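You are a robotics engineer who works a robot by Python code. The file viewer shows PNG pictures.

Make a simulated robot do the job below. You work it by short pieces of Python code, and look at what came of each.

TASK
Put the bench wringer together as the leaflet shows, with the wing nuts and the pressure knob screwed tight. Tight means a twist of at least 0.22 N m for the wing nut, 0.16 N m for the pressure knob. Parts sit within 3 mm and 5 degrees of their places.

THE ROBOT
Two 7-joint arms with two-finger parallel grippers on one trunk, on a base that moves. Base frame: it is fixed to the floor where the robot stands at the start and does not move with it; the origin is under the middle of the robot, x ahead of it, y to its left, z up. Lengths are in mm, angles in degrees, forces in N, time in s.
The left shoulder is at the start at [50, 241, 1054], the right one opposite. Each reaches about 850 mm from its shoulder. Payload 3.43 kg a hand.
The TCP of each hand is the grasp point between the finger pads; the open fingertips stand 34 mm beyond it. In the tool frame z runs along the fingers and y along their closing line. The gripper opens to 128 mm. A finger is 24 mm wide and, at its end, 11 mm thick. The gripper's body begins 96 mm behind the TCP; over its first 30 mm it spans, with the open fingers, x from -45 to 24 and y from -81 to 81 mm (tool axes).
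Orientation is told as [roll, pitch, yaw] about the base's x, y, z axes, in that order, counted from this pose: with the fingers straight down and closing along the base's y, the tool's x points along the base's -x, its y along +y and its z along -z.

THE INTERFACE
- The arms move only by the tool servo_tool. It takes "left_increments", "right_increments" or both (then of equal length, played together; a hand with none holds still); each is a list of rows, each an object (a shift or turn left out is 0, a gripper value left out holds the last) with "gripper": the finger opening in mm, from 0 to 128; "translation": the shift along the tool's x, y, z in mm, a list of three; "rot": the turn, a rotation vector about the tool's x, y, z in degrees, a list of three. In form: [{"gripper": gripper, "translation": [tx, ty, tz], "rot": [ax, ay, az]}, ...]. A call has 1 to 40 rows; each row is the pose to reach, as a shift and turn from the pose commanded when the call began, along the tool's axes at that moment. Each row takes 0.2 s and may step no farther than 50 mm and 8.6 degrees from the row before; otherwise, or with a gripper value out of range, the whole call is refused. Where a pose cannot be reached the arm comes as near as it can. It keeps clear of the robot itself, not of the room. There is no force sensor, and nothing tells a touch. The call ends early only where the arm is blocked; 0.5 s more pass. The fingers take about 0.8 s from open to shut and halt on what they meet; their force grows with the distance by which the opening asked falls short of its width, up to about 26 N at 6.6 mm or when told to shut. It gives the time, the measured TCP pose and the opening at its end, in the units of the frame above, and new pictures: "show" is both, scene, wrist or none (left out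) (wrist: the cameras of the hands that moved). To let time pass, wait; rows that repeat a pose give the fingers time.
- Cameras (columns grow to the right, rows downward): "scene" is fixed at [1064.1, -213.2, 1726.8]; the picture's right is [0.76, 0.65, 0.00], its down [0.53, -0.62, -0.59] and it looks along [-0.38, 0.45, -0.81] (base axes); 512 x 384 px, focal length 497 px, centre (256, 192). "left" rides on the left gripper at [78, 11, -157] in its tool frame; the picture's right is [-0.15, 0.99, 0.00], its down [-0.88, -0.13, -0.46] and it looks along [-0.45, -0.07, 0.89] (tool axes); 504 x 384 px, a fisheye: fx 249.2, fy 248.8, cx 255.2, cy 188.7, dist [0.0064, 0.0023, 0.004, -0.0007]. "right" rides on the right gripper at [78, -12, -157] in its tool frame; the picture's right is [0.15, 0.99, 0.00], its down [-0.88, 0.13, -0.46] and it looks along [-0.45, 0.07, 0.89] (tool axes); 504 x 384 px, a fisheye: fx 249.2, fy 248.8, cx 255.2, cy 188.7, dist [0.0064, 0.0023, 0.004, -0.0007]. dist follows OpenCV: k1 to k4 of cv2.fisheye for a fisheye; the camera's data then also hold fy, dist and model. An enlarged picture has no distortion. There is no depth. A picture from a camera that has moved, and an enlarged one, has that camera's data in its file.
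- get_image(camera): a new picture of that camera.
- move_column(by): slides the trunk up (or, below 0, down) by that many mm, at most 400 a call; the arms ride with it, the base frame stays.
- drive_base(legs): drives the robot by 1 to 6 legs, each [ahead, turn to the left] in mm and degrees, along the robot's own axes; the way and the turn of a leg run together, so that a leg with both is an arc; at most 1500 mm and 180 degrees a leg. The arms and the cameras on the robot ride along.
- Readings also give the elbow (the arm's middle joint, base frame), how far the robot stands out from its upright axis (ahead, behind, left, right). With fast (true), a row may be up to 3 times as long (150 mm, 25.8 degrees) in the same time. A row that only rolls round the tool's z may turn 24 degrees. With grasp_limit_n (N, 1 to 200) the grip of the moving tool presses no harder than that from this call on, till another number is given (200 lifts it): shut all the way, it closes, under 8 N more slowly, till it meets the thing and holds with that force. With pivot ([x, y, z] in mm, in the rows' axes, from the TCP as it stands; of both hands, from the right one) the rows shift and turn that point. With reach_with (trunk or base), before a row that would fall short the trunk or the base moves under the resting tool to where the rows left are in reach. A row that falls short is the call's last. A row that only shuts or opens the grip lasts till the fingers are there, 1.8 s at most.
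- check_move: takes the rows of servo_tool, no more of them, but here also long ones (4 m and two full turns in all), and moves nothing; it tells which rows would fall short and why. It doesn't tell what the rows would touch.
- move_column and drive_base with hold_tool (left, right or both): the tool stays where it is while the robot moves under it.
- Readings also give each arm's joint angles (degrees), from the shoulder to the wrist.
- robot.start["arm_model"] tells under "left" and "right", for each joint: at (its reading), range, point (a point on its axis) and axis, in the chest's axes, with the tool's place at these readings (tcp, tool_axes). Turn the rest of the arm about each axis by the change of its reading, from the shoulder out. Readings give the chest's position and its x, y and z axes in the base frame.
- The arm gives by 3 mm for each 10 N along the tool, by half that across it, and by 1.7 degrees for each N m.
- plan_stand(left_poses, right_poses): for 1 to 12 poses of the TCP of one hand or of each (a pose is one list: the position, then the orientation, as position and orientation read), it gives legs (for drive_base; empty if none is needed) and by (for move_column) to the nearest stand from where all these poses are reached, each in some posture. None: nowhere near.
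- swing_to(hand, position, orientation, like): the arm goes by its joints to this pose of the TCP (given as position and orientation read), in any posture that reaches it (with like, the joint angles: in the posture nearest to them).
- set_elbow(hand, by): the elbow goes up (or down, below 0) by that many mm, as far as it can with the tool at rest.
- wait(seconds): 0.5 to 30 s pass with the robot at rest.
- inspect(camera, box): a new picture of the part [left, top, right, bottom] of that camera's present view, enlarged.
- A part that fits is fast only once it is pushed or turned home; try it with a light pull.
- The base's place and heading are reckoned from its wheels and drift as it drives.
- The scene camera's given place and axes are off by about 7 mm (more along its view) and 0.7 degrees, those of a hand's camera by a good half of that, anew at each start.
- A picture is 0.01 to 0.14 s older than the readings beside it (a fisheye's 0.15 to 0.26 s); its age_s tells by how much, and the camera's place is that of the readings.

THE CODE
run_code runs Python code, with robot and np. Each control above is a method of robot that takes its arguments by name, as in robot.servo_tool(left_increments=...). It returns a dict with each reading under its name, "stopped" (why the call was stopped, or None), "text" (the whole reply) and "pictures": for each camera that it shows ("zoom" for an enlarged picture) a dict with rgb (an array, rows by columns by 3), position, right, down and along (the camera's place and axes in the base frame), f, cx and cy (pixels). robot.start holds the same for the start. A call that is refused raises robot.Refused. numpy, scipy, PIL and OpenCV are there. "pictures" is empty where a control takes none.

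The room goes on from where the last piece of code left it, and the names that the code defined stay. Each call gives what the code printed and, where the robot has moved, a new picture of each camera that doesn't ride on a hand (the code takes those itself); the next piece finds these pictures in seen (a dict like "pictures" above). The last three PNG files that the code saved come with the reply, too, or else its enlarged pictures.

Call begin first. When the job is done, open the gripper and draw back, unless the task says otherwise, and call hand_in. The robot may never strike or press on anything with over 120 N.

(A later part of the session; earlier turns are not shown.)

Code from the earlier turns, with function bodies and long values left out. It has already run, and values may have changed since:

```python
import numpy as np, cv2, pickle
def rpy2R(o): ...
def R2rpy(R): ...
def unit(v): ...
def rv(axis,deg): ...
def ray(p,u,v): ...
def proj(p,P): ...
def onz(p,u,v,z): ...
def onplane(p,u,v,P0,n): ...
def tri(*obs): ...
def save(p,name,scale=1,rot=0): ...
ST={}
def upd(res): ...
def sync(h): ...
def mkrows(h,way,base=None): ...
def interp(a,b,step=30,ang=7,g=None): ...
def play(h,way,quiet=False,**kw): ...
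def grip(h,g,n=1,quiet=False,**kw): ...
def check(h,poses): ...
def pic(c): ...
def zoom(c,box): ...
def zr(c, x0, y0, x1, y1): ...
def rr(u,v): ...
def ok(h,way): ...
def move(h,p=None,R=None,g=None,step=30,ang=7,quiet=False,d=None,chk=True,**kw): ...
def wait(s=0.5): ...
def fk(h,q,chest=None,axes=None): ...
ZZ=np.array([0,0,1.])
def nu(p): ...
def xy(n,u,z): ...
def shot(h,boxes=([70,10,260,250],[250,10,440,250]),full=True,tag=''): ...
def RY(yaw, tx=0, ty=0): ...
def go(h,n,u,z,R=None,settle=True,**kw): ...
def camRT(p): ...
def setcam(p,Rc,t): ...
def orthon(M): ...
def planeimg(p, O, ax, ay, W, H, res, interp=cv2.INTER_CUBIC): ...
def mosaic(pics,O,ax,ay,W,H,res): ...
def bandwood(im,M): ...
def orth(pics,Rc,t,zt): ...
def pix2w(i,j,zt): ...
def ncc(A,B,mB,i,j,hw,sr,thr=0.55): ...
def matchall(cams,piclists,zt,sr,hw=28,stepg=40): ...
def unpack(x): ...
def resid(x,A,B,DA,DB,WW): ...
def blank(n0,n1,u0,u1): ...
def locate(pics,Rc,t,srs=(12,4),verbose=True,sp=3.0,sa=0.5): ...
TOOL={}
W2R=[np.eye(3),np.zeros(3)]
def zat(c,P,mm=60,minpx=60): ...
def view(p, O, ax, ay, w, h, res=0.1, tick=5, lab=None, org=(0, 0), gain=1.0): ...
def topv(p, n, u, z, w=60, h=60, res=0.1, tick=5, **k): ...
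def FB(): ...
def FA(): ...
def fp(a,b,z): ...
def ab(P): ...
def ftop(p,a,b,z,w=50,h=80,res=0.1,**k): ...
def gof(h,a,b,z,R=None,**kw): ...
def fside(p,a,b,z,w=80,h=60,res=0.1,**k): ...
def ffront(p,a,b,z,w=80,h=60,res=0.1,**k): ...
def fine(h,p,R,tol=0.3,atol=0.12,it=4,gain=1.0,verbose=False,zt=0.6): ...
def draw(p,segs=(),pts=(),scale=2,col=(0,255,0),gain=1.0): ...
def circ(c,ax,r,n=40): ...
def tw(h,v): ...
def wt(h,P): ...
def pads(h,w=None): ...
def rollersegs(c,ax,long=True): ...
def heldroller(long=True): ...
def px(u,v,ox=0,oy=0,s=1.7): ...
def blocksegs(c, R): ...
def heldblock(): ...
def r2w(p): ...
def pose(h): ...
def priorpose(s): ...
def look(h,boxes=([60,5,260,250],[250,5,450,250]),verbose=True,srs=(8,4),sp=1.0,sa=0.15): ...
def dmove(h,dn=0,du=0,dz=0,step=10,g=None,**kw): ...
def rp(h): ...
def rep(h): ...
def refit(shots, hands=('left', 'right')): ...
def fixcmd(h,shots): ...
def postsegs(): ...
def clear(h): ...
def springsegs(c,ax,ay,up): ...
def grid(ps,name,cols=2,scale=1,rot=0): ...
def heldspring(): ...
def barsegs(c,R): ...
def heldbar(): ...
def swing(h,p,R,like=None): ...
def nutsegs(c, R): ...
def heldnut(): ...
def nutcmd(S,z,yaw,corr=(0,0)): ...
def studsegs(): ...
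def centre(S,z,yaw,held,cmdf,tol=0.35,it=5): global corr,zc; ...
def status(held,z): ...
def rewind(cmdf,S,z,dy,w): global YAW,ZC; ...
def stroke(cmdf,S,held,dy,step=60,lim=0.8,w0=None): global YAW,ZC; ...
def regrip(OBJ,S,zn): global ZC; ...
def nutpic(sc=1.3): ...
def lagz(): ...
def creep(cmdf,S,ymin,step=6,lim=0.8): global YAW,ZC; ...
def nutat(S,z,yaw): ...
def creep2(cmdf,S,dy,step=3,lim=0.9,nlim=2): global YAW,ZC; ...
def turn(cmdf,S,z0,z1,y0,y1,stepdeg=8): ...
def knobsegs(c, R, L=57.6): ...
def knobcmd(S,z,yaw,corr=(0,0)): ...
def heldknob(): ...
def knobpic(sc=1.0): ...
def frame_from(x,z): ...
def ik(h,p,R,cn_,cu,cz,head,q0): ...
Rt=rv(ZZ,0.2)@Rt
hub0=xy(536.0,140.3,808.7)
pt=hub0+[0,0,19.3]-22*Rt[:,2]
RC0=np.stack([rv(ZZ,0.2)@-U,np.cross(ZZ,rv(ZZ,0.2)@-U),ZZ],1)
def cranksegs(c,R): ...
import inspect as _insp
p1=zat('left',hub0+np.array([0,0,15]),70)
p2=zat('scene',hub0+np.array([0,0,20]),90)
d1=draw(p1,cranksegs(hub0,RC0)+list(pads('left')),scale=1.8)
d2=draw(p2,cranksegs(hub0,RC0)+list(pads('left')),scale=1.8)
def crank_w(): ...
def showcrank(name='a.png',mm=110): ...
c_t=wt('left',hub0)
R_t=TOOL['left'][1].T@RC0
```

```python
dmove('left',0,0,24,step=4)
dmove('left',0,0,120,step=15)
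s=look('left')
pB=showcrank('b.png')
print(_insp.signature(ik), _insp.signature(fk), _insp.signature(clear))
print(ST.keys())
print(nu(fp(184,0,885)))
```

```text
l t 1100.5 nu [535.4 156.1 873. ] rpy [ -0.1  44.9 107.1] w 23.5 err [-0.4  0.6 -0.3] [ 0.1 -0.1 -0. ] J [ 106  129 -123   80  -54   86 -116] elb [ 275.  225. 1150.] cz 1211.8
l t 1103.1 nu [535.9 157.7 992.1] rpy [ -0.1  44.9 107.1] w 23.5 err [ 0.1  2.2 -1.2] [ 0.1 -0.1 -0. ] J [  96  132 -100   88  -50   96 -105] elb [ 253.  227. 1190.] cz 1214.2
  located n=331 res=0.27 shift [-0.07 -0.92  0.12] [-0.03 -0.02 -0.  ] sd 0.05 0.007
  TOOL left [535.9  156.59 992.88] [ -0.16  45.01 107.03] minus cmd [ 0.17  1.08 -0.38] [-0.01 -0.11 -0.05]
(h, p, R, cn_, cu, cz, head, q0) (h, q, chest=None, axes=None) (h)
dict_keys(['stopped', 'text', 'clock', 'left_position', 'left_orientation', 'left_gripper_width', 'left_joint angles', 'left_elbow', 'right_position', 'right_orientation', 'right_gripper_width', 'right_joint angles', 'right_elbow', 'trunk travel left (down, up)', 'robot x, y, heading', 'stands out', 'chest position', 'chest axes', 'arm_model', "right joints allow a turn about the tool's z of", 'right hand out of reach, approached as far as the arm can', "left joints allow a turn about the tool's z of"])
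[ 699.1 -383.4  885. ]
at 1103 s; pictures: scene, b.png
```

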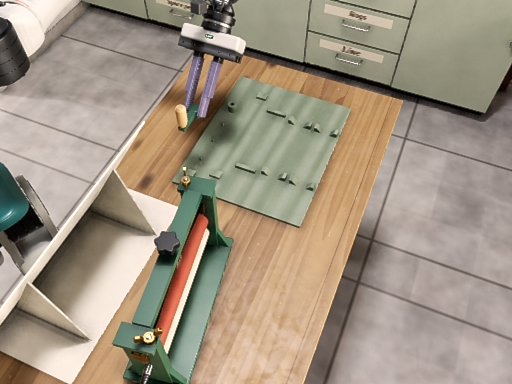

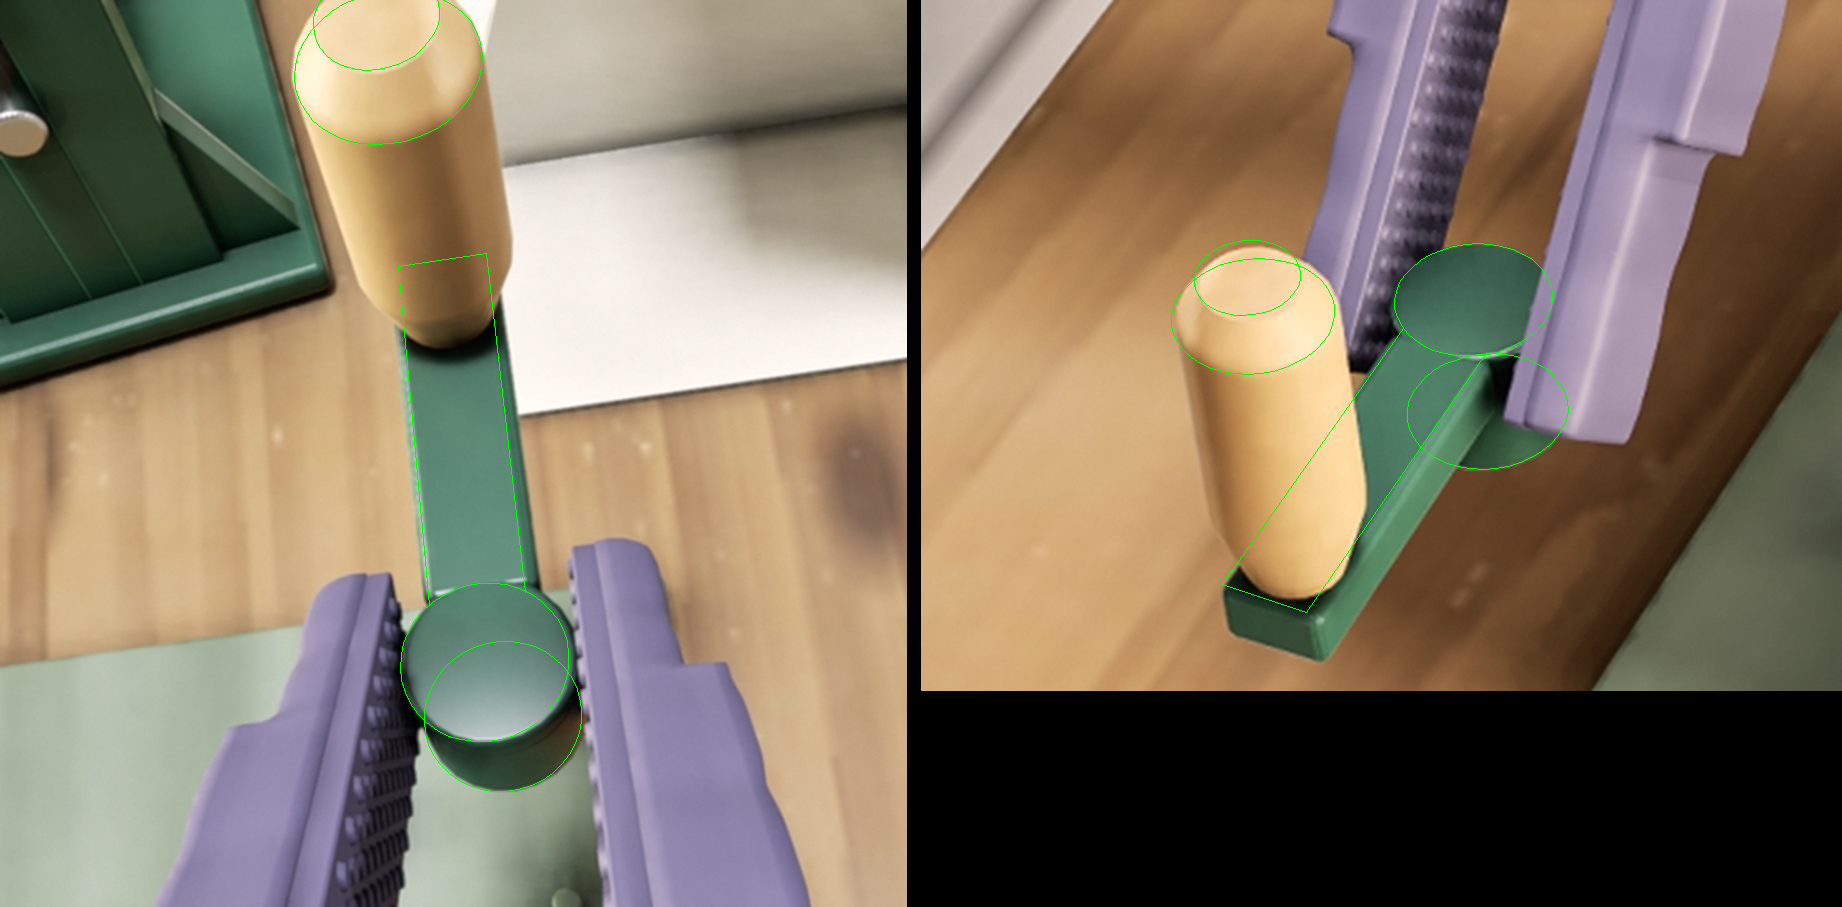

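```python
Re=frame_from(-(-FA()+ZZ),-FA()-ZZ)
Rv=frame_from(FA(),-ZZ)
print(R2rpy(Rv),R2rpy(Re))
go('left',560,120,1170,Rv,step=20,ang=5)
print(ST['stands out'],ST['robot x, y, heading'],ST['chest position'],ST['right_position'],ST['right_elbow'],ST['trunk travel left (down, up)'])
print(nu(ST['chest position']))
pe=fp(184.3,-0.6,885)-22*Re[:,2]
for cu in (-380,-420,-470,-520):
  for cz in (1100,1160,1220):
    print(cu,cz,ik('left',pe+40*FA(),Re,150,cu,cz,-11.5,[94,25,-126,71,-83,103,-11]))
```

```text
[  0.    0.  116.4] [  0.  -45.  116.4]
l t 1106.0 nu [ 558.3  122.1 1169.7] rpy [ -0.1   0.1 116.1] w 23.5 err [-1.7  2.1 -0.3] [-0.1 -0.1 -0.3] J [ 58 131 -40 111 -62 104 -60] elb [ 284.  208. 1328.] cz 1210.6
[388.0, 280.0, 597.0, 483.0] [222.4, -207.9, -11.5] [222.9, -209.3, 1210.6] [527.2, -434.2, 1251.9] [403.3, -671.2, 1349.8] [-383.0, 18.0]
[ 151.97 -265.32 1210.6 ]
-380 1100 (array([ 100.,   -3., -136.,   36.,  -63.,  115.,  -25.]), np.float64(0.0), array([ 563., -367., 1138.]))
-380 1160 (array([  89.,   -3., -124.,   30.,  -78.,  115.,  -24.]), np.float64(0.0), array([ 564., -368., 1145.]))
-380 1220 (array([  77.,  -10., -108.,   10., -100.,  113.,  -33.]), np.float64(0.2), array([ 530., -396., 1144.]))
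-420 1100 (array([ 104.,    7., -132.,   52.,  -67.,  112.,  -19.]), np.float64(0.0), array([ 586., -359., 1160.]))
-420 1160 (array([  95.,    6., -128.,   49.,  -73.,  110.,  -18.]), np.float64(0.0), array([ 590., -363., 1176.]))
-420 1220 (array([  86.,    5., -123.,   41.,  -81.,  108.,  -19.]), np.float64(0.0), array([ 584., -371., 1186.]))
-470 1100 (array([ 108.,   16., -132.,   66.,  -68.,  109.,  -16.]), np.float64(0.0), array([ 599., -359., 1179.]))
-470 1160 (array([  99.,   16., -129.,   63.,  -74.,  107.,  -14.]), np.float64(0.0), array([ 607., -363., 1195.]))
-470 1220 (array([  90.,   15., -125.,   57.,  -81.,  105.,  -14.]), np.float64(0.0), array([ 607., -370., 1207.]))
-520 1100 (array([ 111.,   25., -133.,   76.,  -72.,  108.,  -14.]), np.float64(0.0), array([ 605., -360., 1188.]))
-520 1160 (array([ 101.,   25., -129.,   73.,  -78.,  105.,  -12.]), np.float64(0.0), array([ 615., -364., 1204.]))
-520 1220 (array([  92.,   24., -125.,   68.,  -84.,  103.,  -12.]), np.float64(0.0), array([ 617., -371., 1217.]))
at 1106 s; pictures: scene
```

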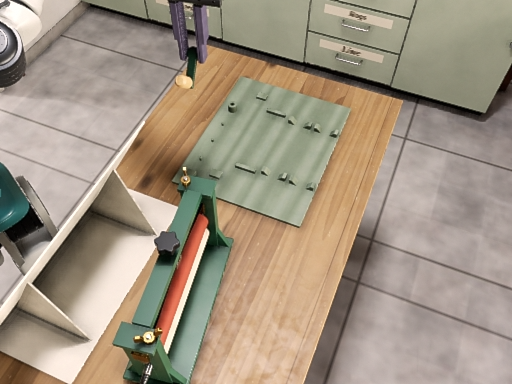

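```python
print(robot.start['stands out'], robot.start['left_position'], robot.start['left_elbow'])
print(ST['text'][:1500])
pr=robot.get_image(camera='right')['pictures']['right']; pl=robot.get_image(camera='left')['pictures']['left']
grid([pl,pr],'a.png',scale=1.9)
```

```text
[389.0, 280.0, 466.0, 472.0] [273.7, 131.9, 1094.5] [283.4, 399.5, 1191.8]
clock: 1106.0
left_position: [504.5, 281.7, 1169.7]
left_orientation: [-0.1, 0.1, 115.8]
left_gripper_width: 23.5
left_joint angles: [58.0, 130.7, -40.3, 111.1, -61.6, 103.5, -59.8]
left_elbow: [217.4, 284.9, 1327.7]
right_position: [527.2, -434.2, 1251.9]
right_orientation: [0.0, 0.0, -11.3]
right_gripper_width: 128.1
right_joint angles: [121.2, 38.0, -74.6, 103.4, -54.9, 115.0, -103.1]
right_elbow: [403.3, -671.2, 1349.8]
trunk travel left (down, up): [-383.0, 18.0]
robot x, y, heading: [222.4, -207.9, -11.5]
stands out: [388.0, 280.0, 597.0, 483.0]
chest position: [222.9, -209.3, 1210.6]
chest axes: [[0.9803, -0.1975, 0.0], [0.1975, 0.9803, -0.0002], [0.0, 0.0002, 1.0]]
at 1106 s; pictures: a.png
```

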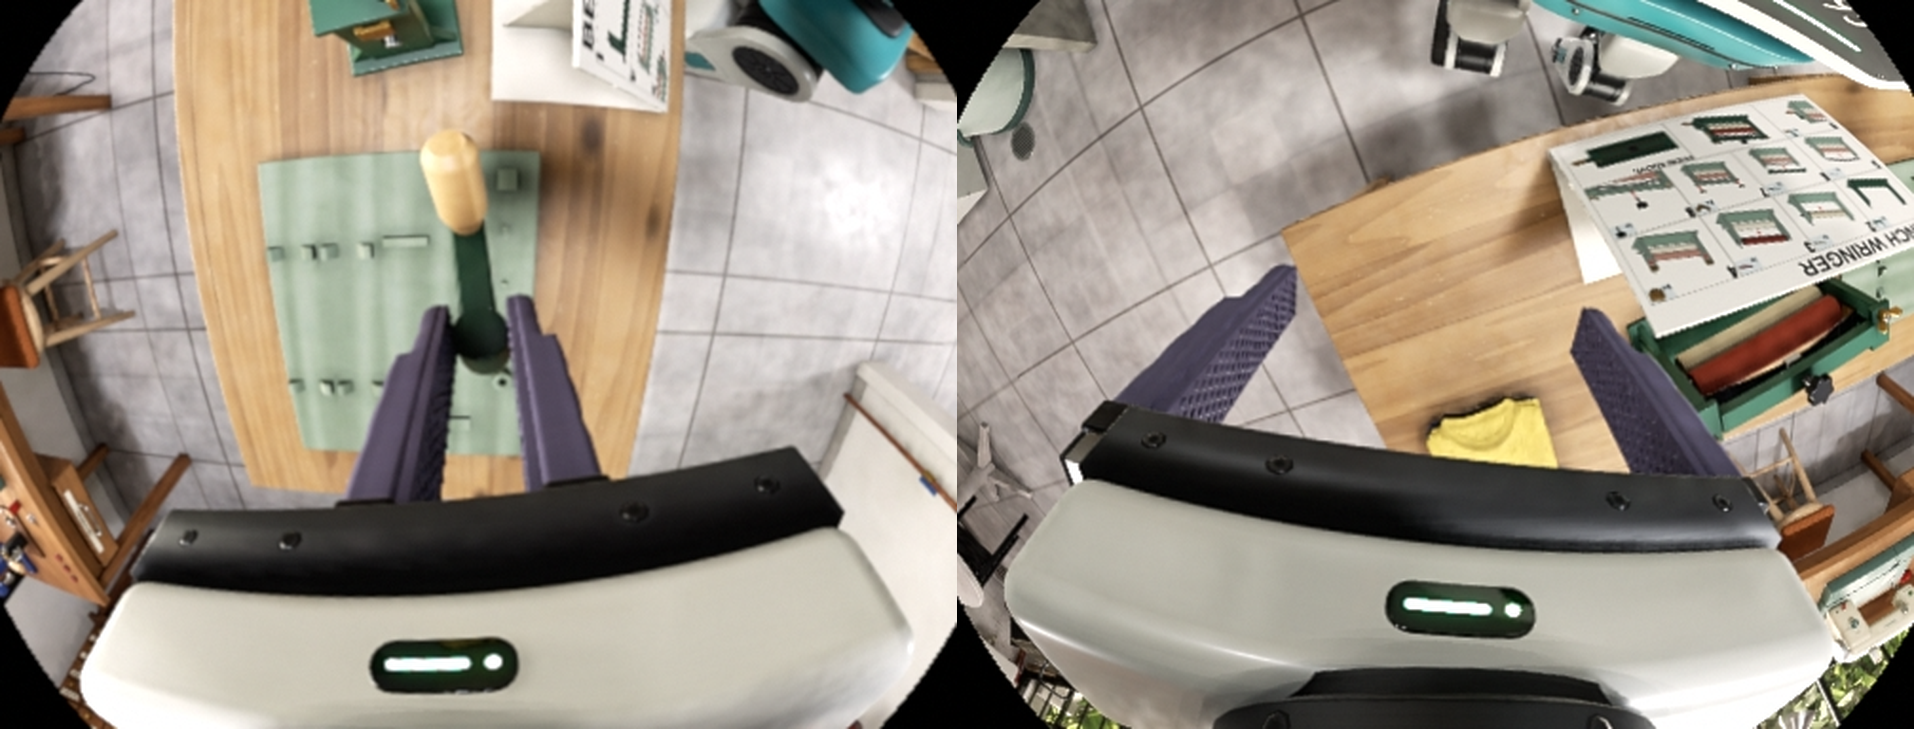

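```python
r=upd(robot.drive_base(legs=[[-130,0],[0,-52]]))
print(r['stopped'],ST['robot x, y, heading'],ST['left_gripper_width'])
pr=robot.get_image(camera='right')['pictures']['right']; pl=robot.get_image(camera='left')['pictures']['left']
grid([pl,pr],'a.png',scale=1.9)
```

```text
None [92.8, -184.8, -63.1] 23.5
at 1110 s; pictures: scene, a.png
```

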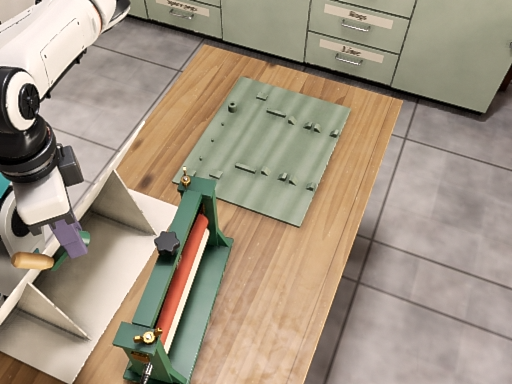

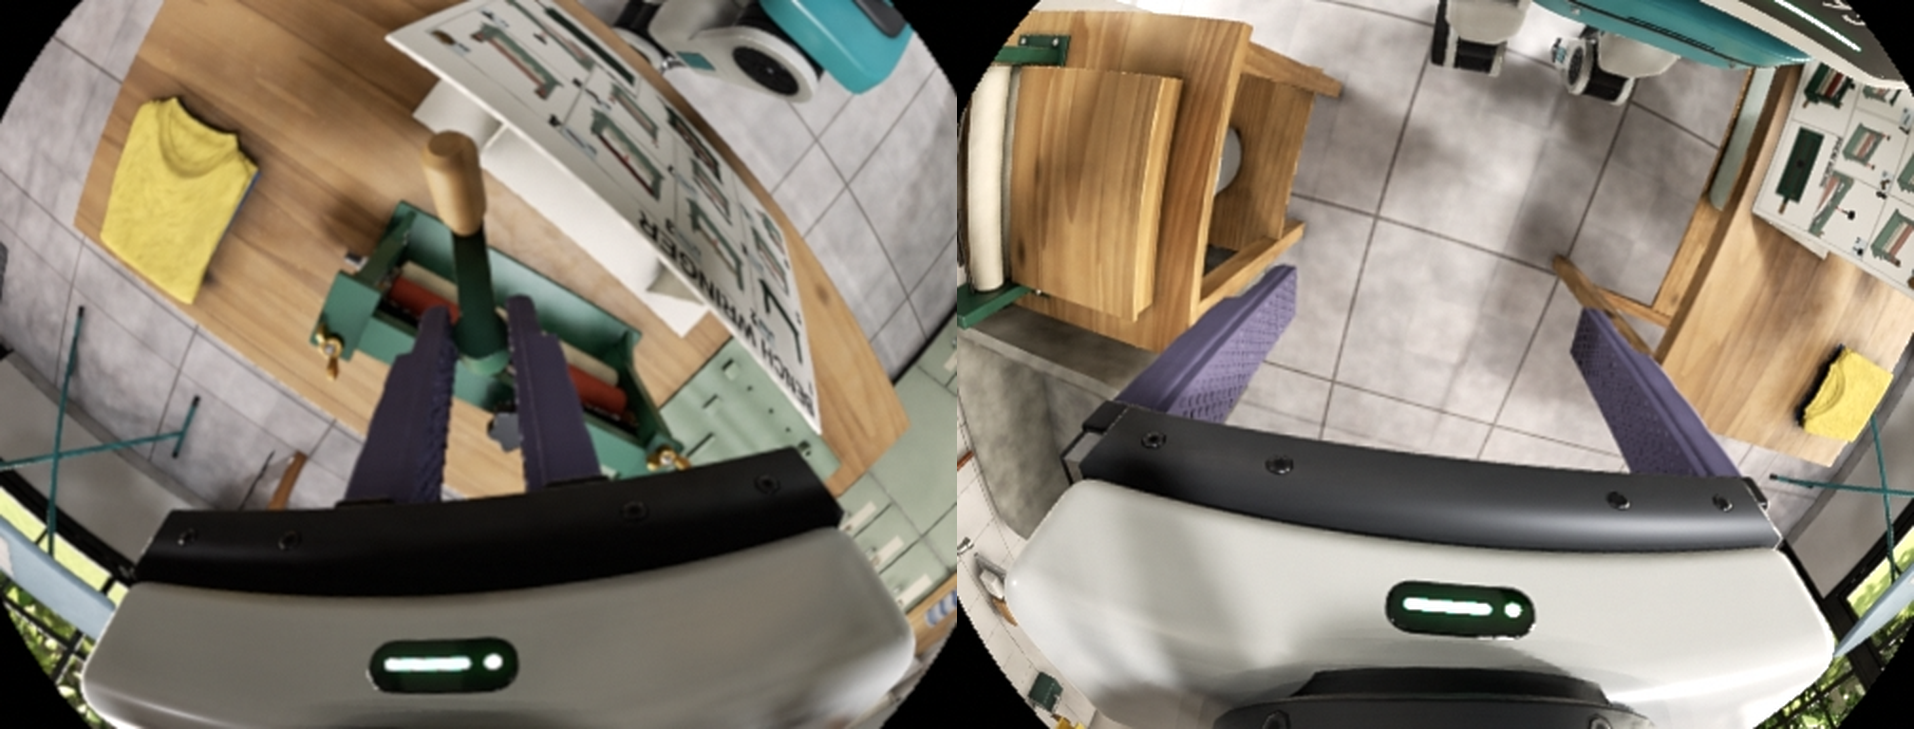

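```python
r=upd(robot.drive_base(legs=[[240,0],[0,52],[70,0]]))
print(r['stopped'],ST['robot x, y, heading'],ST['left_gripper_width'], nu(ST['chest position']))
wait(0.5)
sync('left'); sync('right'); rp('left')
s=look('left',srs=(30,8,4),sp=15,sa=1.5)
pr=robot.get_image(camera='right')['pictures']['right']; pl=robot.get_image(camera='left')['pictures']['left']
grid([pl,pr],'a.png',scale=1.9)
```

```text
None [273.6, -403.9, -11.2] 23.5 [ 146.22 -470.2  1210.  ]
l t 1115.0 nu [ 549.8  -79.2 1170.4] rpy [ -0.1   0.  116.5] w 23.5 err [0. 0. 0.] [0. 0. 0.] J [ 58 131 -40 111 -62 104 -60] elb [ 271.    8. 1326.] cz 1210.6
  located n=210 res=0.33 shift [-3.31 -1.86 -0.64] [-0.09 -0.09  0.14] sd 0.23 0.02
  TOOL left [ 545.96  -81.34 1169.47] [ -0.11   0.11 116.68] minus cmd [-3.81 -2.14 -0.93] [-0.11 -0.03  0.18]
at 1115 s; pictures: scene, a.png
```

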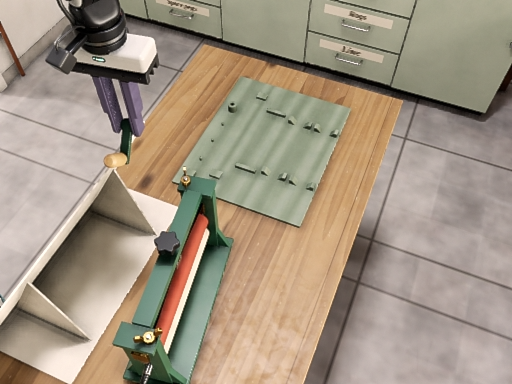

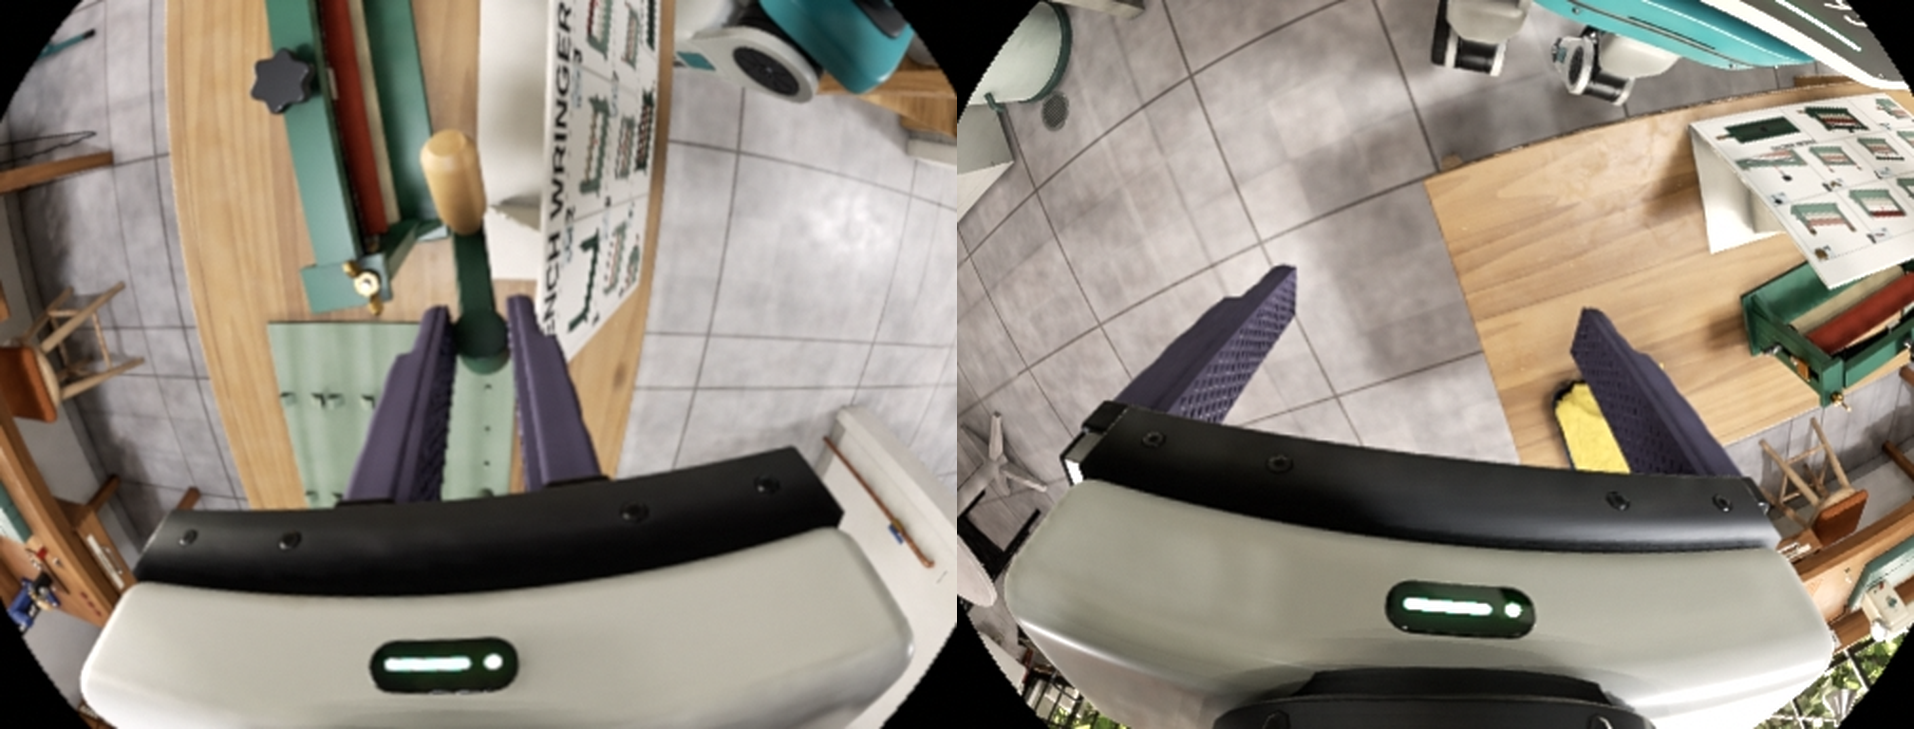

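```python
refit([s]); sync('left'); sync('right')
go('left',640,-120,1175,Rv,step=20,ang=5)
go('left',690,-230,1175,Rv,step=20,ang=5)
s1=look('left')
print(clear('left'))
```

```text
refit yaw 0.14 total b [-7.13 -8.68  0.  ]
l t 1117.3 nu [ 640.  -123.9 1175.2] rpy [ -0.2   0.1 116.6] w 23.5 err [ 0.  -3.9  0.2] [-0.1 -0.2  0.2] J [ 30 122 -20  98 -61  98 -56] elb [ 363.  -19. 1358.] cz 1211.8
l t 1119.7 nu [ 690.1 -230.6 1174.2] rpy [ -0.2   0.1 116.6] w 23.5 err [ 0.1 -0.6 -0.8] [-0.1 -0.2  0.2] J [ -2 126   6  94 -54  91 -46] elb [ 436.  -77. 1395.] cz 1211.8
  located n=415 res=0.25 shift [-0.85  1.11  0.14] [ 0.04 -0.02  0.09] sd 0.08 0.007
  TOOL left [ 689.   -230.4  1174.46] [ -0.11   0.07 116.69] minus cmd [-1.   -0.4  -0.54] [-0.05 -0.12  0.29]
263.0
at 1120 s; pictures: scene, 2446_zoom.png, 2447_zoom.png
```

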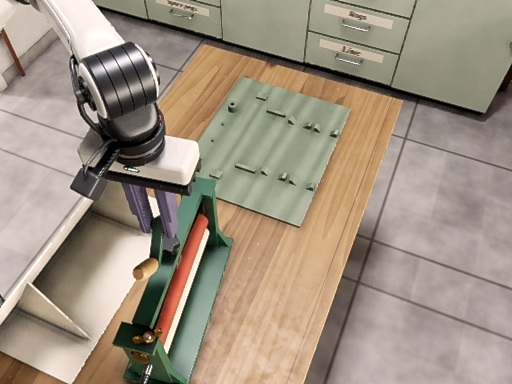

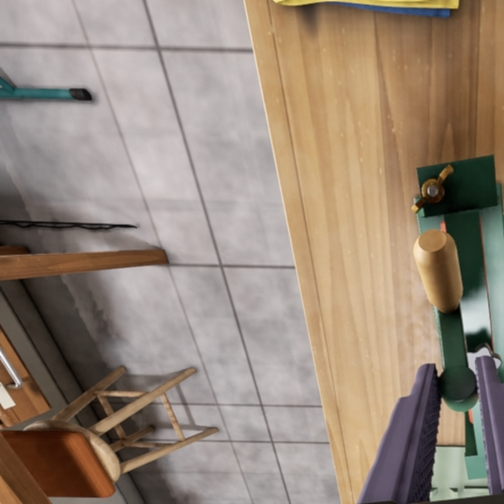

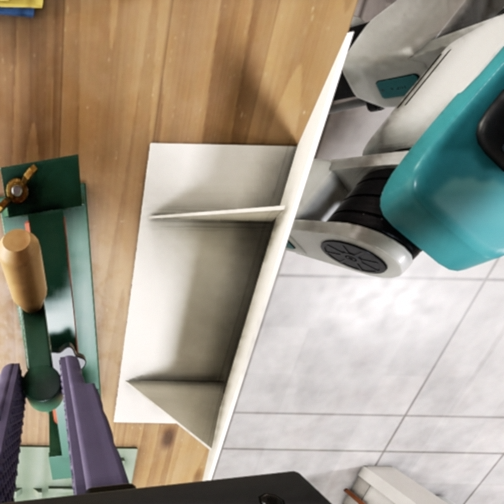

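```python
go('left',700,-230,1225,Rv,step=20,ang=5)
q0=np.array(ST['left_joint angles'])
cn_,cu_,cz_=nu(W2R[0]@np.array(ST['chest position'])+W2R[1]); print(cn_,cu_,cz_)
for tgt in [(700,-400,1210),(700,-350,1210),(720,-450,1200)]:
    q1,e,el=ik('left',xy(*tgt),Rv,cn_,cu_,cz_,-11.1,[100,50,-90,75,-75,105,-35]); print(tgt,q1,e,el)
print(fk('left',q0))
```

```text
l t 1121.1 nu [ 698.8 -232.6 1224.6] rpy [ -0.2   0.1 116.6] w 23.5 err [-1.2 -2.6 -0.4] [-0.1 -0.2  0.2] J [ -5 130  11  84 -50  97 -50] elb [ 436.  -95. 1410.] cz 1211.8
137.71130007863877 -474.2722690697196 1211.8
(700, -400, 1210) [ 137.   49. -116.   84.  -62.  104.  -21.] 0.0 [ 537. -161. 1363.]
(700, -350, 1210) [ 140.   56. -117.   86.  -65.  107.  -25.] 0.0 [ 525. -126. 1348.]
(720, -450, 1200) [ 131.   41. -115.   75.  -62.  101.  -22.] 0.0 [ 553. -209. 1368.]
(array([ 744.1 ,  -14.26, 1224.59]), array([[ 0.44, -0.9 ,  0.  ],
       [-0.9 , -0.44, -0.  ],
       [ 0.  , -0.  , -1.  ]]), array([[ 357.71, -242.95, 1211.78],
       [ 370.19, -179.77, 1211.77],
       [ 389.23, -111.23, 1271.63],
       [ 452.5 ,   42.48, 1412.44],
       [ 547.22,   34.77, 1436.56],
       [ 743.78,  -14.2 , 1460.59],
       [ 743.86,  -14.26, 1405.59]]))
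at 1121 s; pictures: scene
```

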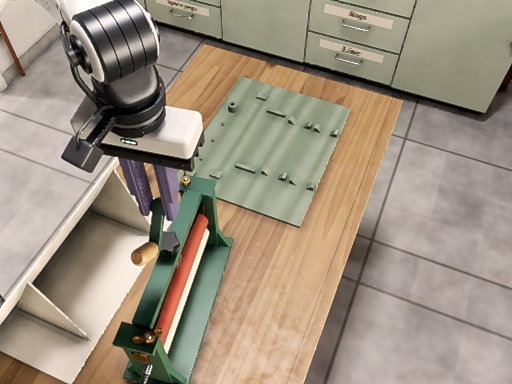

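```python
for tgt in [(700,-400,1210),(720,-330,1225),(700,-230,1225)]:
  q1,e,el=ik('left',xy(*tgt),Rv,cn_,cu_,cz_,-11.1,[120,55,-100,80,-65,105,-25]); print(tgt,q1,e)
  for t in np.linspace(0,1,9):
    p,R,J=fk('left',q0+(q1-q0)*t)
    low=min((p+R@(c_t+R_t@np.array(v)))[2] for v in [(63,0,14),(55,0,76),(0,0,0)])
    print('  ',round(t,2),nu(p).round(),R2rpy(R).round(),'low',round(low),'elb',nu(J[3]).round())
```

```text
(700, -400, 1210) [ 137.   49. -116.   84.  -62.  104.  -21.] 0.0
   0.0 [ 707. -231. 1225.] [ -0.   0. 116.] low 1155 elb [ 445.  -92. 1412.]
   0.12 [ 695. -164. 1201.] [  4.   9. 129.] low 1139 elb [ 416.  -36. 1366.]
   0.25 [ 686. -147. 1155.] [ 12.  17. 137.] low 1101 elb [ 410.   -5. 1307.]
   0.38 [ 688. -176. 1112.] [ 21.  21. 140.] low 1066 elb [ 429.    0. 1251.]
   0.5 [ 694. -236. 1090.] [ 27.  23. 137.] low 1049 elb [ 466.  -17. 1216.]
   0.62 [ 699. -303. 1094.] [ 27.  22. 130.] low 1052 elb [ 510.  -50. 1211.]
   0.75 [ 699. -360. 1118.] [ 22.  18. 121.] low 1069 elb [ 545.  -90. 1239.]
   0.88 [ 700. -394. 1157.] [ 13.  10. 116.] low 1097 elb [ 559. -128. 1295.]
   1.0 [ 704. -398. 1211.] [ -0.   0. 116.] low 1142 elb [ 542. -157. 1364.]
(720, -330, 1225) [ 141.   55. -119.   80.  -66.  109.  -31.] 0.0
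   0.0 [ 707. -231. 1225.] [ -0.   0. 116.] low 1155 elb [ 445.  -92. 1412.]
   0.12 [ 694. -157. 1206.] [  3.   8. 128.] low 1143 elb [ 413.  -37. 1370.]
   0.25 [ 684. -131. 1163.] [ 10.  16. 136.] low 1107 elb [ 404.   -5. 1312.]
   0.38 [ 685. -149. 1119.] [ 18.  20. 138.] low 1070 elb [ 419.    3. 1258.]
   0.5 [ 694. -198. 1093.] [ 23.  22. 135.] low 1050 elb [ 453.  -10. 1222.]
   0.62 [ 704. -256. 1094.] [ 24.  22. 129.] low 1050 elb [ 495.  -37. 1215.]
   0.75 [ 713. -304. 1118.] [ 19.  17. 121.] low 1067 elb [ 529.  -71. 1239.]
   0.88 [ 721. -330. 1162.] [ 11.   9. 115.] low 1101 elb [ 544. -102. 1290.]
   1.0 [ 726. -328. 1224.] [ -1.  -0. 116.] low 1154 elb [ 530. -126. 1355.]
(700, -230, 1225) [ 156.   68. -130.   85.  -70.  115.  -40.] 0.0
   0.0 [ 707. -231. 1225.] [ -0.   0. 116.] low 1155 elb [ 445.  -92. 1412.]
   0.12 [ 688. -149. 1215.] [  2.   7. 128.] low 1150 elb [ 405.  -38. 1376.]
   0.25 [ 670. -111. 1176.] [  8.  14. 134.] low 1118 elb [ 387.   -3. 1322.]
   0.38 [ 665. -117. 1133.] [ 14.  18. 136.] low 1081 elb [ 395.   11. 1268.]
   0.5 [ 672. -152. 1105.] [ 19.  21. 133.] low 1058 elb [ 422.    5. 1230.]
   0.62 [ 683. -196. 1102.] [ 19.  21. 126.] low 1055 elb [ 458.  -12. 1217.]
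   0.75 [ 695. -231. 1123.] [ 15.  16. 119.] low 1070 elb [ 490.  -34. 1234.]
   0.88 [ 704. -243. 1164.] [  9.   9. 114.] low 1102 elb [ 504.  -53. 1274.]
   1.0 [ 705. -226. 1220.] [  0.  -0. 116.] low 1150 elb [ 491.  -62. 1326.]
at 1121 s; pictures: none, as the robot has not moved
```

```python
go('left',795,-200,1200,Rv,step=20,ang=5)
q0=np.array(ST['left_joint angles'])
for tgt in [(795,-330,1200),(795,-220,1200)]:
  q1,e,el=ik('left',xy(*tgt),Rv,cn_,cu_,cz_,-11.1,[120,55,-100,60,-65,105,-25]); print(tgt,q1,e)
  for t in np.linspace(0,1,9):
    p,R,J=fk('left',q0+(q1-q0)*t)
    low=min((p+R@(c_t+R_t@np.array(v)))[2] for v in [(63,0,14),(55,0,76),(0,0,0)])
    print('  ',round(t,2),nu(p).round(),R2rpy(R).round(),'low',round(low),'elb',nu(J[3]).round())
```

```text
l t 1123.3 nu [ 794.4 -202.8 1197.5] rpy [  0.2   0.  116.2] w 23.5 err [-0.6 -2.8 -2.5] [-0.   0.2 -0.2] J [-29 133  16  57 -49  96 -67] elb [ 502. -146. 1395.] cz 1211.8
(795, -330, 1200) [ 130.   48. -118.   60.  -69.  106.  -44.] 0.0
   0.0 [ 804. -202. 1199.] [  0.  -0. 116.] low 1129 elb [ 513. -142. 1393.]
   0.12 [ 767.  -82. 1197.] [  1.   6. 132.] low 1132 elb [ 465.  -72. 1374.]
   0.25 [ 730.  -24. 1141.] [  8.  13. 143.] low 1082 elb [ 436.  -24. 1324.]
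   0.38 [ 716.  -33. 1068.] [ 18.  17. 149.] low 1016 elb [ 436.   -5. 1263.]
   0.5 [ 725.  -95. 1016.] [ 27.  19. 147.] low 970 elb [ 463.  -15. 1214.]
   0.62 [ 747. -180. 1004.] [ 29.  20. 139.] low 961 elb [ 506.  -47. 1195.]
   0.75 [ 769. -259. 1035.] [ 25.  17. 128.] low 987 elb [ 548.  -91. 1214.]
   0.88 [ 788. -311. 1102.] [ 15.  10. 119.] low 1042 elb [ 570. -135. 1269.]
   1.0 [ 799. -326. 1198.] [  0.  -0. 116.] low 1128 elb [ 559. -170. 1346.]
(795, -220, 1200) [ 135.   59. -120.   59.  -76.  110.  -56.] 0.0
   0.0 [ 804. -202. 1199.] [  0.  -0. 116.] low 1129 elb [ 513. -142. 1393.]
   0.12 [ 766.  -78. 1209.] [ -1.   5. 130.] low 1142 elb [ 462.  -75. 1381.]
   0.25 [ 724.   -8. 1163.] [  5.  11. 140.] low 1102 elb [ 429.  -26. 1337.]
   0.38 [ 704.   -0. 1095.] [ 13.  15. 145.] low 1039 elb [ 422.   -2. 1281.]
   0.5 [ 710.  -42. 1040.] [ 20.  18. 144.] low 990 elb [ 442.   -4. 1232.]
   0.62 [ 733. -107. 1021.] [ 23.  19. 137.] low 973 elb [ 479.  -25. 1209.]
   0.75 [ 762. -170. 1043.] [ 20.  16. 127.] low 992 elb [ 518.  -58. 1219.]
   0.88 [ 787. -209. 1104.] [ 12.  10. 119.] low 1043 elb [ 542.  -91. 1263.]
   1.0 [ 799. -215. 1197.] [  1.  -0. 116.] low 1127 elb [ 538. -115. 1328.]
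at 1123 s; pictures: scene
```

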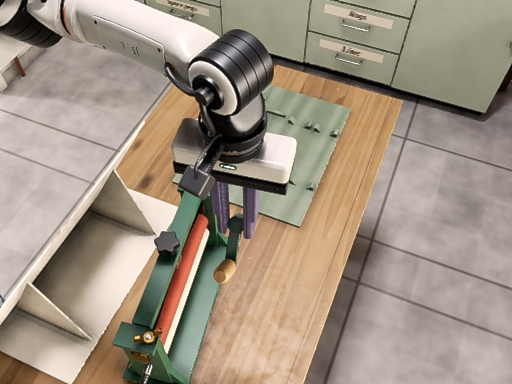

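```python
go('left',705,-235,1235,Rv,step=20,ang=5)
try:
    swing('left',xy(705,-390,1230),Rv,like=[138,50,-116,82,-62,105,-22])
except robot.Refused as e: print('refused',e)
s=look('left')
pB=showcrank('b.png')
```

```text
l t 1125.5 nu [ 704.4 -234.2 1235.3] rpy [  0.2   0.  116.2] w 23.5 err [-0.6  0.8  0.3] [-0.   0.2 -0.2] J [ -7 132  12  81 -49  98 -52] elb [ 440. -101. 1418.] cz 1211.8
refused it found no way there; nothing moved
  located n=436 res=0.26 shift [-1.31  1.06 -0.73] [ 0.01 -0.04  0.07] sd 0.1 0.009
  TOOL left [ 703.19 -233.1  1234.34] [  0.18   0.   116.24] minus cmd [-1.81  1.9  -0.66] [-0.03  0.17 -0.16]
at 1125 s; pictures: scene, b.png
```

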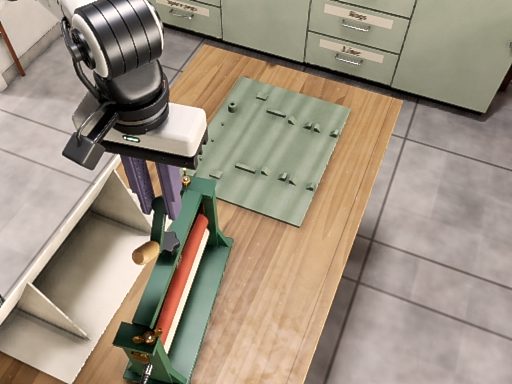

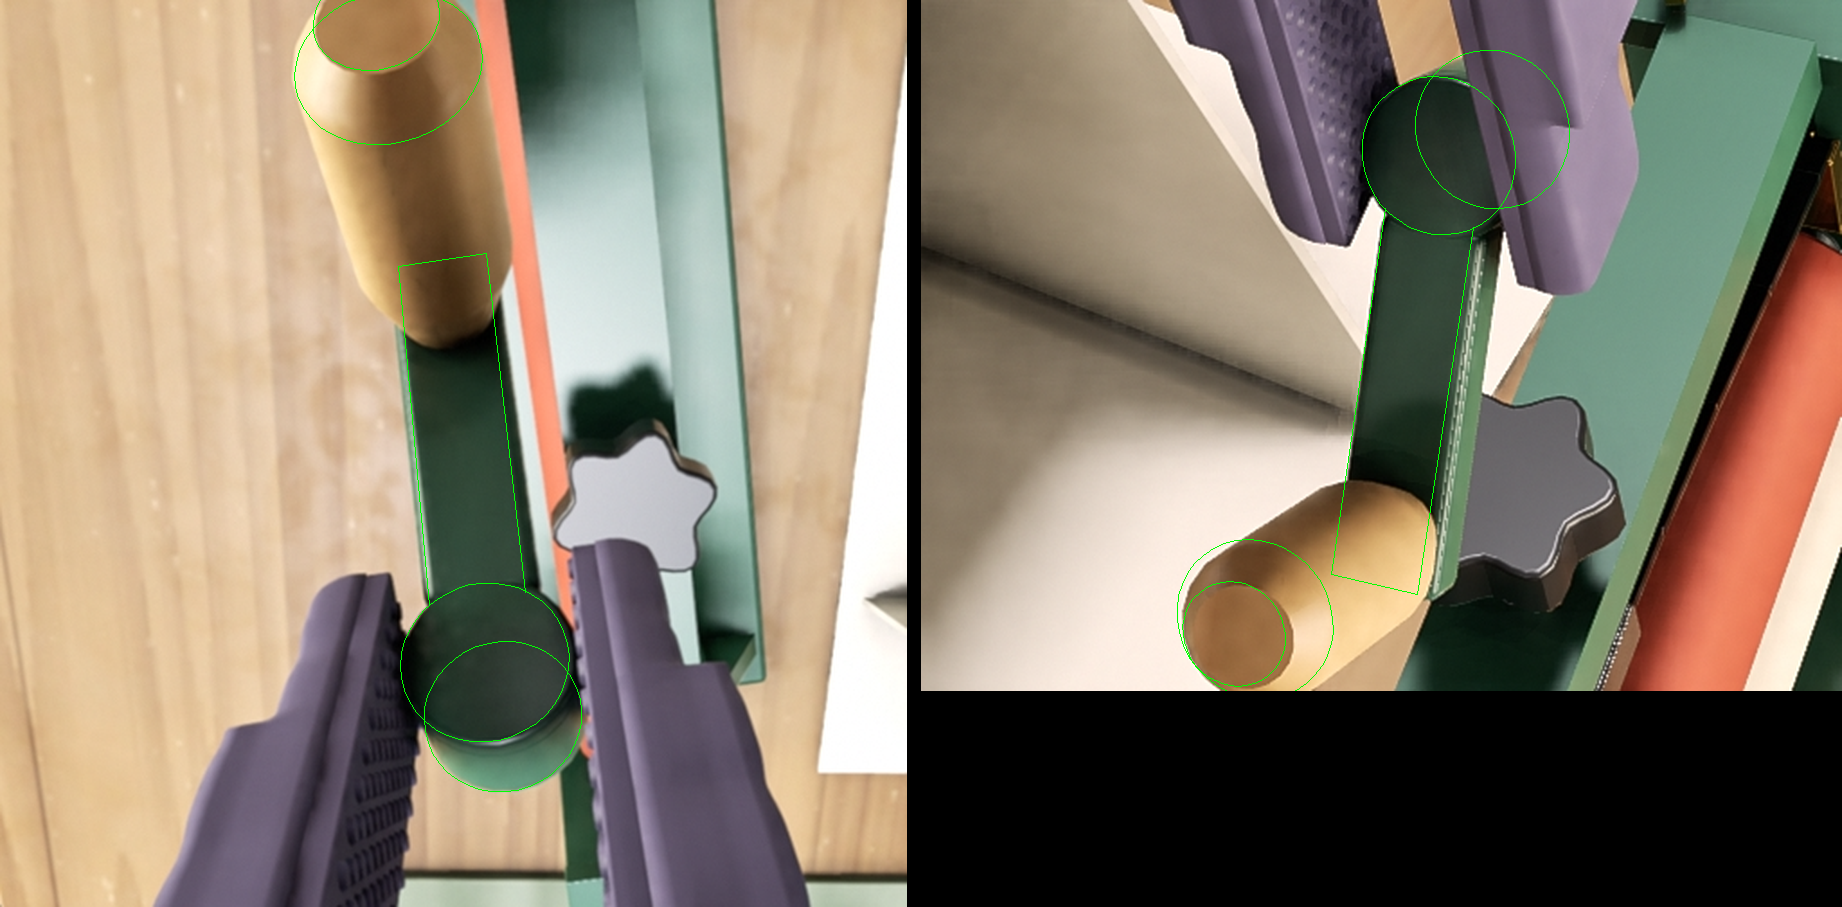

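```python
am=robot.start['arm_model']['left']
print(am if not isinstance(am,dict) else {k:v for k,v in am.items()})
def pathinfo(qa,qb):
    zs=[];lows=[];dev=[]
    pa=fk('left',qa)[0];pb=fk('left',qb)[0]
    for t in np.linspace(0,1,13):
        p,R,J=fk('left',qa+(qb-qa)*t)
        zs.append(p[2]); lows.append(min((p+R@(c_t+R_t@np.array(v)))[2] for v in [(63,0,14),(55,0,76),(0,0,0)]))
        dev.append(np.linalg.norm(p-(pa+(pb-pa)*t)))
    return round(min(pa[2],pb[2])-min(zs)),round(min(lows)),round(max(dev))
qn=np.array(ST['left_joint angles'])
res=[]
for st in [(705,-235,1235),(640,-130,1200),(640,-130,1260),(600,-200,1250),(620,-250,1200),(600,-100,1175),(680,-100,1200)]:
    qa,ea,_=ik('left',xy(*st),Rv,cn_,cu_,cz_,-11.1,qn)
    for en in [(705,-390,1230),(705,-390,1160),(650,-300,1170),(640,-200,1170),(700,-470,1150),(700,-250,1160)]:
      for lk in ([138,50,-116,82,-62,105,-22],[110,65,-85,80,-80,112,-35],[80,70,-60,80,-80,112,-35]):
        qb,eb,_=ik('left',xy(*en),Rv,cn_,cu_,cz_,-11.1,lk)
        if ea<1 and eb<1: res.append((pathinfo(qa,qb),st,en,qa,qb))
res.sort(key=lambda r:-r[0][1])
for r_ in [r for r in res if r[0][0]<45][:12]: print(r_)
```

```text
{'at': [118.88, 33.73, -63.96, 112.27, -47.63, 115.16, -85.65], 'range': [[-66.0, 170.0], [-23.0, 147.0], [-147.0, 147.0], [2.0, 144.0], [-164.0, 164.0], [-115.0, 115.0], [-172.0, 172.0]], 'point': [[50.0, 176.8, 0.0], [50.0, 241.2, 0.0], [117.7, 292.8, 37.4], [280.2, 398.3, 137.0], [288.9, 316.4, 190.2], [275.0, 132.4, 277.2], [274.9, 132.3, 222.2]], 'axis': [[0.0, -1.0, 0.0], [-0.483, 0.0, 0.8756], [-0.7282, -0.5552, -0.4017], [0.6474, -0.3652, -0.6689], [0.0681, 0.9019, -0.4265], [0.9971, -0.0758, -0.0011], [0.0012, 0.0013, 1.0]], 'slides': [False, False, False, False, False, False, False], 'tcp': [274.7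, 132.0, 41.2], 'tool_axes': [[-1.0, 0.0, 0.0012], [0.0, 1.0, -0.0013], [-0.0012, -0.0013, -1.0]]}
((0, 1096, 9), (705, -235, 1235), (640, -200, 1170), array([ -7., 130.,  14.,  82., -51.,  99., -50.]), array([ 18., 125., -10., 105., -55.,  92., -46.]))
((0, 1096, 2), (640, -130, 1200), (640, -200, 1170), array([ 25., 129., -19.,  96., -54.,  96., -60.]), array([ 18., 125., -10., 105., -55.,  92., -46.]))
((0, 1096, 6), (640, -130, 1260), (640, -200, 1170), array([ 19., 133., -11.,  86., -50., 103., -63.]), array([ 18., 125., -10., 105., -55.,  92., -46.]))
((0, 1096, 3), (600, -200, 1250), (640, -200, 1170), array([ 23., 132.,  -4., 101., -47., 102., -47.]), array([ 18., 125., -10., 105., -55.,  92., -46.]))
((0, 1096, 2), (620, -250, 1200), (640, -200, 1170), array([ 13., 127.,   3., 107., -50.,  95., -37.]), array([ 18., 125., -10., 105., -55.,  92., -46.]))
((0, 1096, 6), (600, -100, 1175), (640, -200, 1170), array([ 40., 130., -32., 104., -58.,  96., -61.]), array([ 18., 125., -10., 105., -55.,  92., -46.]))
((0, 1096, 5), (680, -100, 1200), (640, -200, 1170), array([ 15., 128., -17.,  83., -54.,  95., -68.]), array([ 18., 125., -10., 105., -55.,  92., -46.]))
at 1125 s; pictures: none, as the robot has not moved
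```

```python
go('left',680,-60,1180,Rv,step=25,ang=5)
go('left',680,110,1160,Rv,step=25,ang=5)
go('left',680,110,1010,Rv,step=20,ang=5)
print(clear('left'))
```

```text
l t 1128.1 nu [ 681.   -61.2 1179.6] rpy [  0.2   0.  116.2] w 23.5 err [ 1.  -1.2 -0.4] [-0.   0.2 -0.2] J [ 22 119 -18  80 -64 100 -70] elb [ 389.  -23. 1354.] cz 1211.4
l t 1130.6 nu [ 681.5  108.6 1159. ] rpy [  0.2   0.  116.2] w 23.5 err [ 1.5 -1.4 -1. ] [-0.   0.2 -0.2] J [  13  112  -19   42  -71  103 -105] elb [ 420.  -23. 1324.] cz 1211.4
l t 1133.3 nu [ 678.9  109.7 1008.6] rpy [  0.2   0.  116.2] w 23.5 err [-1.1 -0.3 -1.4] [-0.   0.2 -0.2] J [ 35 107 -55  58 -68  82 -99] elb [ 405.   -2. 1279.] cz 1211.4
208.0
at 1133 s; pictures: scene
```

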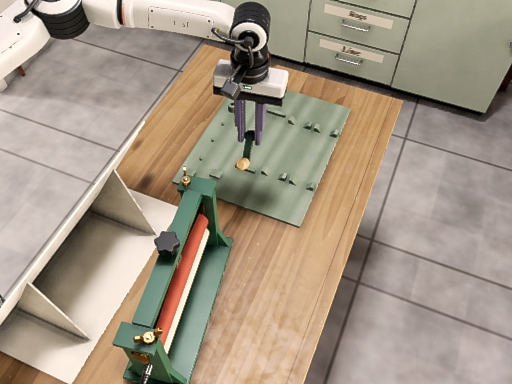

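```python
qn=np.array(ST['left_joint angles'])
res=[]
for en in [(680,110,1010),(720,90,1010),(760,60,1010),(780,20,1030),(760,60,1060),(790,-20,1060),(740,60,980)]:
    for lk in ([110,80,-120,60,-80,90,-90],[90,75,-100,60,-80,90,-90],[60,80,-80,60,-80,90,-90],[130,70,-135,60,-80,90,-90]):
        qb,eb,el=ik('left',xy(*en),Rv,cn_,cu_,cz_,-11.1,lk)
        if eb<1: print(en,qb,el,pathinfo(qn,qb))
```

```text
(680, 110, 1010) [  15.  113.  -54.   58.  -50.   74. -104.] [ 418.  -20. 1317.] (1, 938, 3)
(680, 110, 1010) [  15.  113.  -54.   58.  -50.   74. -104.] [ 418.  -20. 1317.] (1, 938, 3)
(680, 110, 1010) [  15.  113.  -54.   58.  -50.   74. -104.] [ 418.  -20. 1317.] (1, 938, 3)
(680, 110, 1010) [  15.  113.  -54.   58.  -50.   74. -104.] [ 418.  -20. 1317.] (1, 938, 3)
(720, 90, 1010) [  -3.  110.  -36.   51.  -49.   76. -103.] [ 453.  -35. 1307.] (0, 938, 7)
(720, 90, 1010) [  -3.  110.  -36.   51.  -49.   76. -103.] [ 453.  -35. 1307.] (0, 938, 7)
(720, 90, 1010) [  -3.  110.  -36.   51.  -49.   76. -103.] [ 453.  -35. 1307.] (0, 938, 7)
(720, 90, 1010) [  -3.  110.  -36.   51.  -49.   76. -103.] [ 453.  -35. 1307.] (0, 938, 7)
(760, 60, 1010) [ 94.  86. -86.  45. -96.  96. -95.] [ 475.  -32. 1216.] (33, 907, 38)
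(760, 60, 1010) [ 94.  86. -86.  45. -96.  96. -95.] [ 475.  -32. 1216.] (33, 907, 38)
(760, 60, 1010) [ 94.  86. -86.  45. -96.  96. -95.] [ 475.  -32. 1216.] (33, 907, 38)
(760, 60, 1010) [ 94.  86. -86.  45. -96.  96. -95.] [ 475.  -32. 1216.] (33, 907, 38)
(780, 20, 1030) [104.  83. -94.  47. -96.  98. -89.] [ 489.  -42. 1224.] (39, 903, 53)
(780, 20, 1030) [104.  83. -94.  47. -96.  98. -89.] [ 489.  -42. 1224.] (39, 903, 53)
(780, 20, 1030) [104.  83. -94.  47. -96.  98. -89.] [ 489.  -42. 1224.] (39, 903, 53)
(780, 20, 1030) [104.  83. -94.  47. -96.  98. -89.] [ 489.  -42. 1224.] (39, 903, 53)
(760, 60, 1060) [ 113.   84.  -96.   41. -102.  103.  -96.] [ 483.  -39. 1231.] (27, 915, 52)
(760, 60, 1060) [ 113.   84.  -96.   41. -102.  103.  -96.] [ 483.  -39. 1231.] (27, 915, 52)
(760, 60, 1060) [ 113.   84.  -96.   41. -102.  103.  -96.] [ 483.  -39. 1231.] (27, 915, 52)
(760, 60, 1060) [ 113.   84.  -96.   41. -102.  103.  -96.] [ 483.  -39. 1231.] (27, 915, 52)
(790, -20, 1060) [ 113.   80. -100.   51.  -95.  102.  -83.] [ 497.  -50. 1236.] (41, 903, 69)
(790, -20, 1060) [ 113.   80. -100.   51.  -95.  102.  -83.] [ 497.  -50. 1236.] (41, 903, 69)
(790, -20, 1060) [ 113.   80. -100.   51.  -95.  102.  -83.] [ 497.  -50. 1236.] (41, 903, 69)
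(790, -20, 1060) [ 113.   80. -100.   51.  -95.  102.  -83.] [ 497.  -50. 1236.] (41, 903, 69)
(740, 60, 980) [-10. 107. -25.  53. -54.  74. -97.] [ 465.  -36. 1289.] (0, 914, 11)
(740, 60, 980) [-10. 107. -25.  53. -54.  74. -97.] [ 465.  -36. 1289.] (0, 914, 11)
(740, 60, 980) [-10. 107. -25.  53. -54.  74. -97.] [ 465.  -36. 1289.] (0, 914, 11)
(740, 60, 980) [-10. 107. -25.  53. -54.  74. -97.] [ 465.  -36. 1289.] (0, 914, 11)
at 1133 s; pictures: none, as the robot has not moved
```

```python
try:
    swing('left',xy(765,55,1050),Rv,like=[112,82,-98,44,-100,101,-95])
except robot.Refused as e: print('refused',e)
print(clear('left'))
s=look('left')
pB=showcrank('b.png')
```

```text
l t 1137.0 nu [ 764.4   56.4 1050.5] rpy [  0.1  -0.1 116.2] w 23.5 err [-0.6  1.4  0.5] [ 0.1  0.1 -0.2] J [  92   83  -74   41 -104  102  -96] elb [ 488.  -42. 1229.] cz 1220.5
167.0
  located n=263 res=0.29 shift [-1.38  0.71  0.14] [0.1  0.04 0.1 ] sd 0.08 0.01
  TOOL left [ 763.63   56.87 1050.07] [  0.18  -0.17 116.4 ] minus cmd [-1.37  1.87  0.07] [ 0.14  0.2  -0.  ]
at 1137 s; pictures: scene, b.png
```

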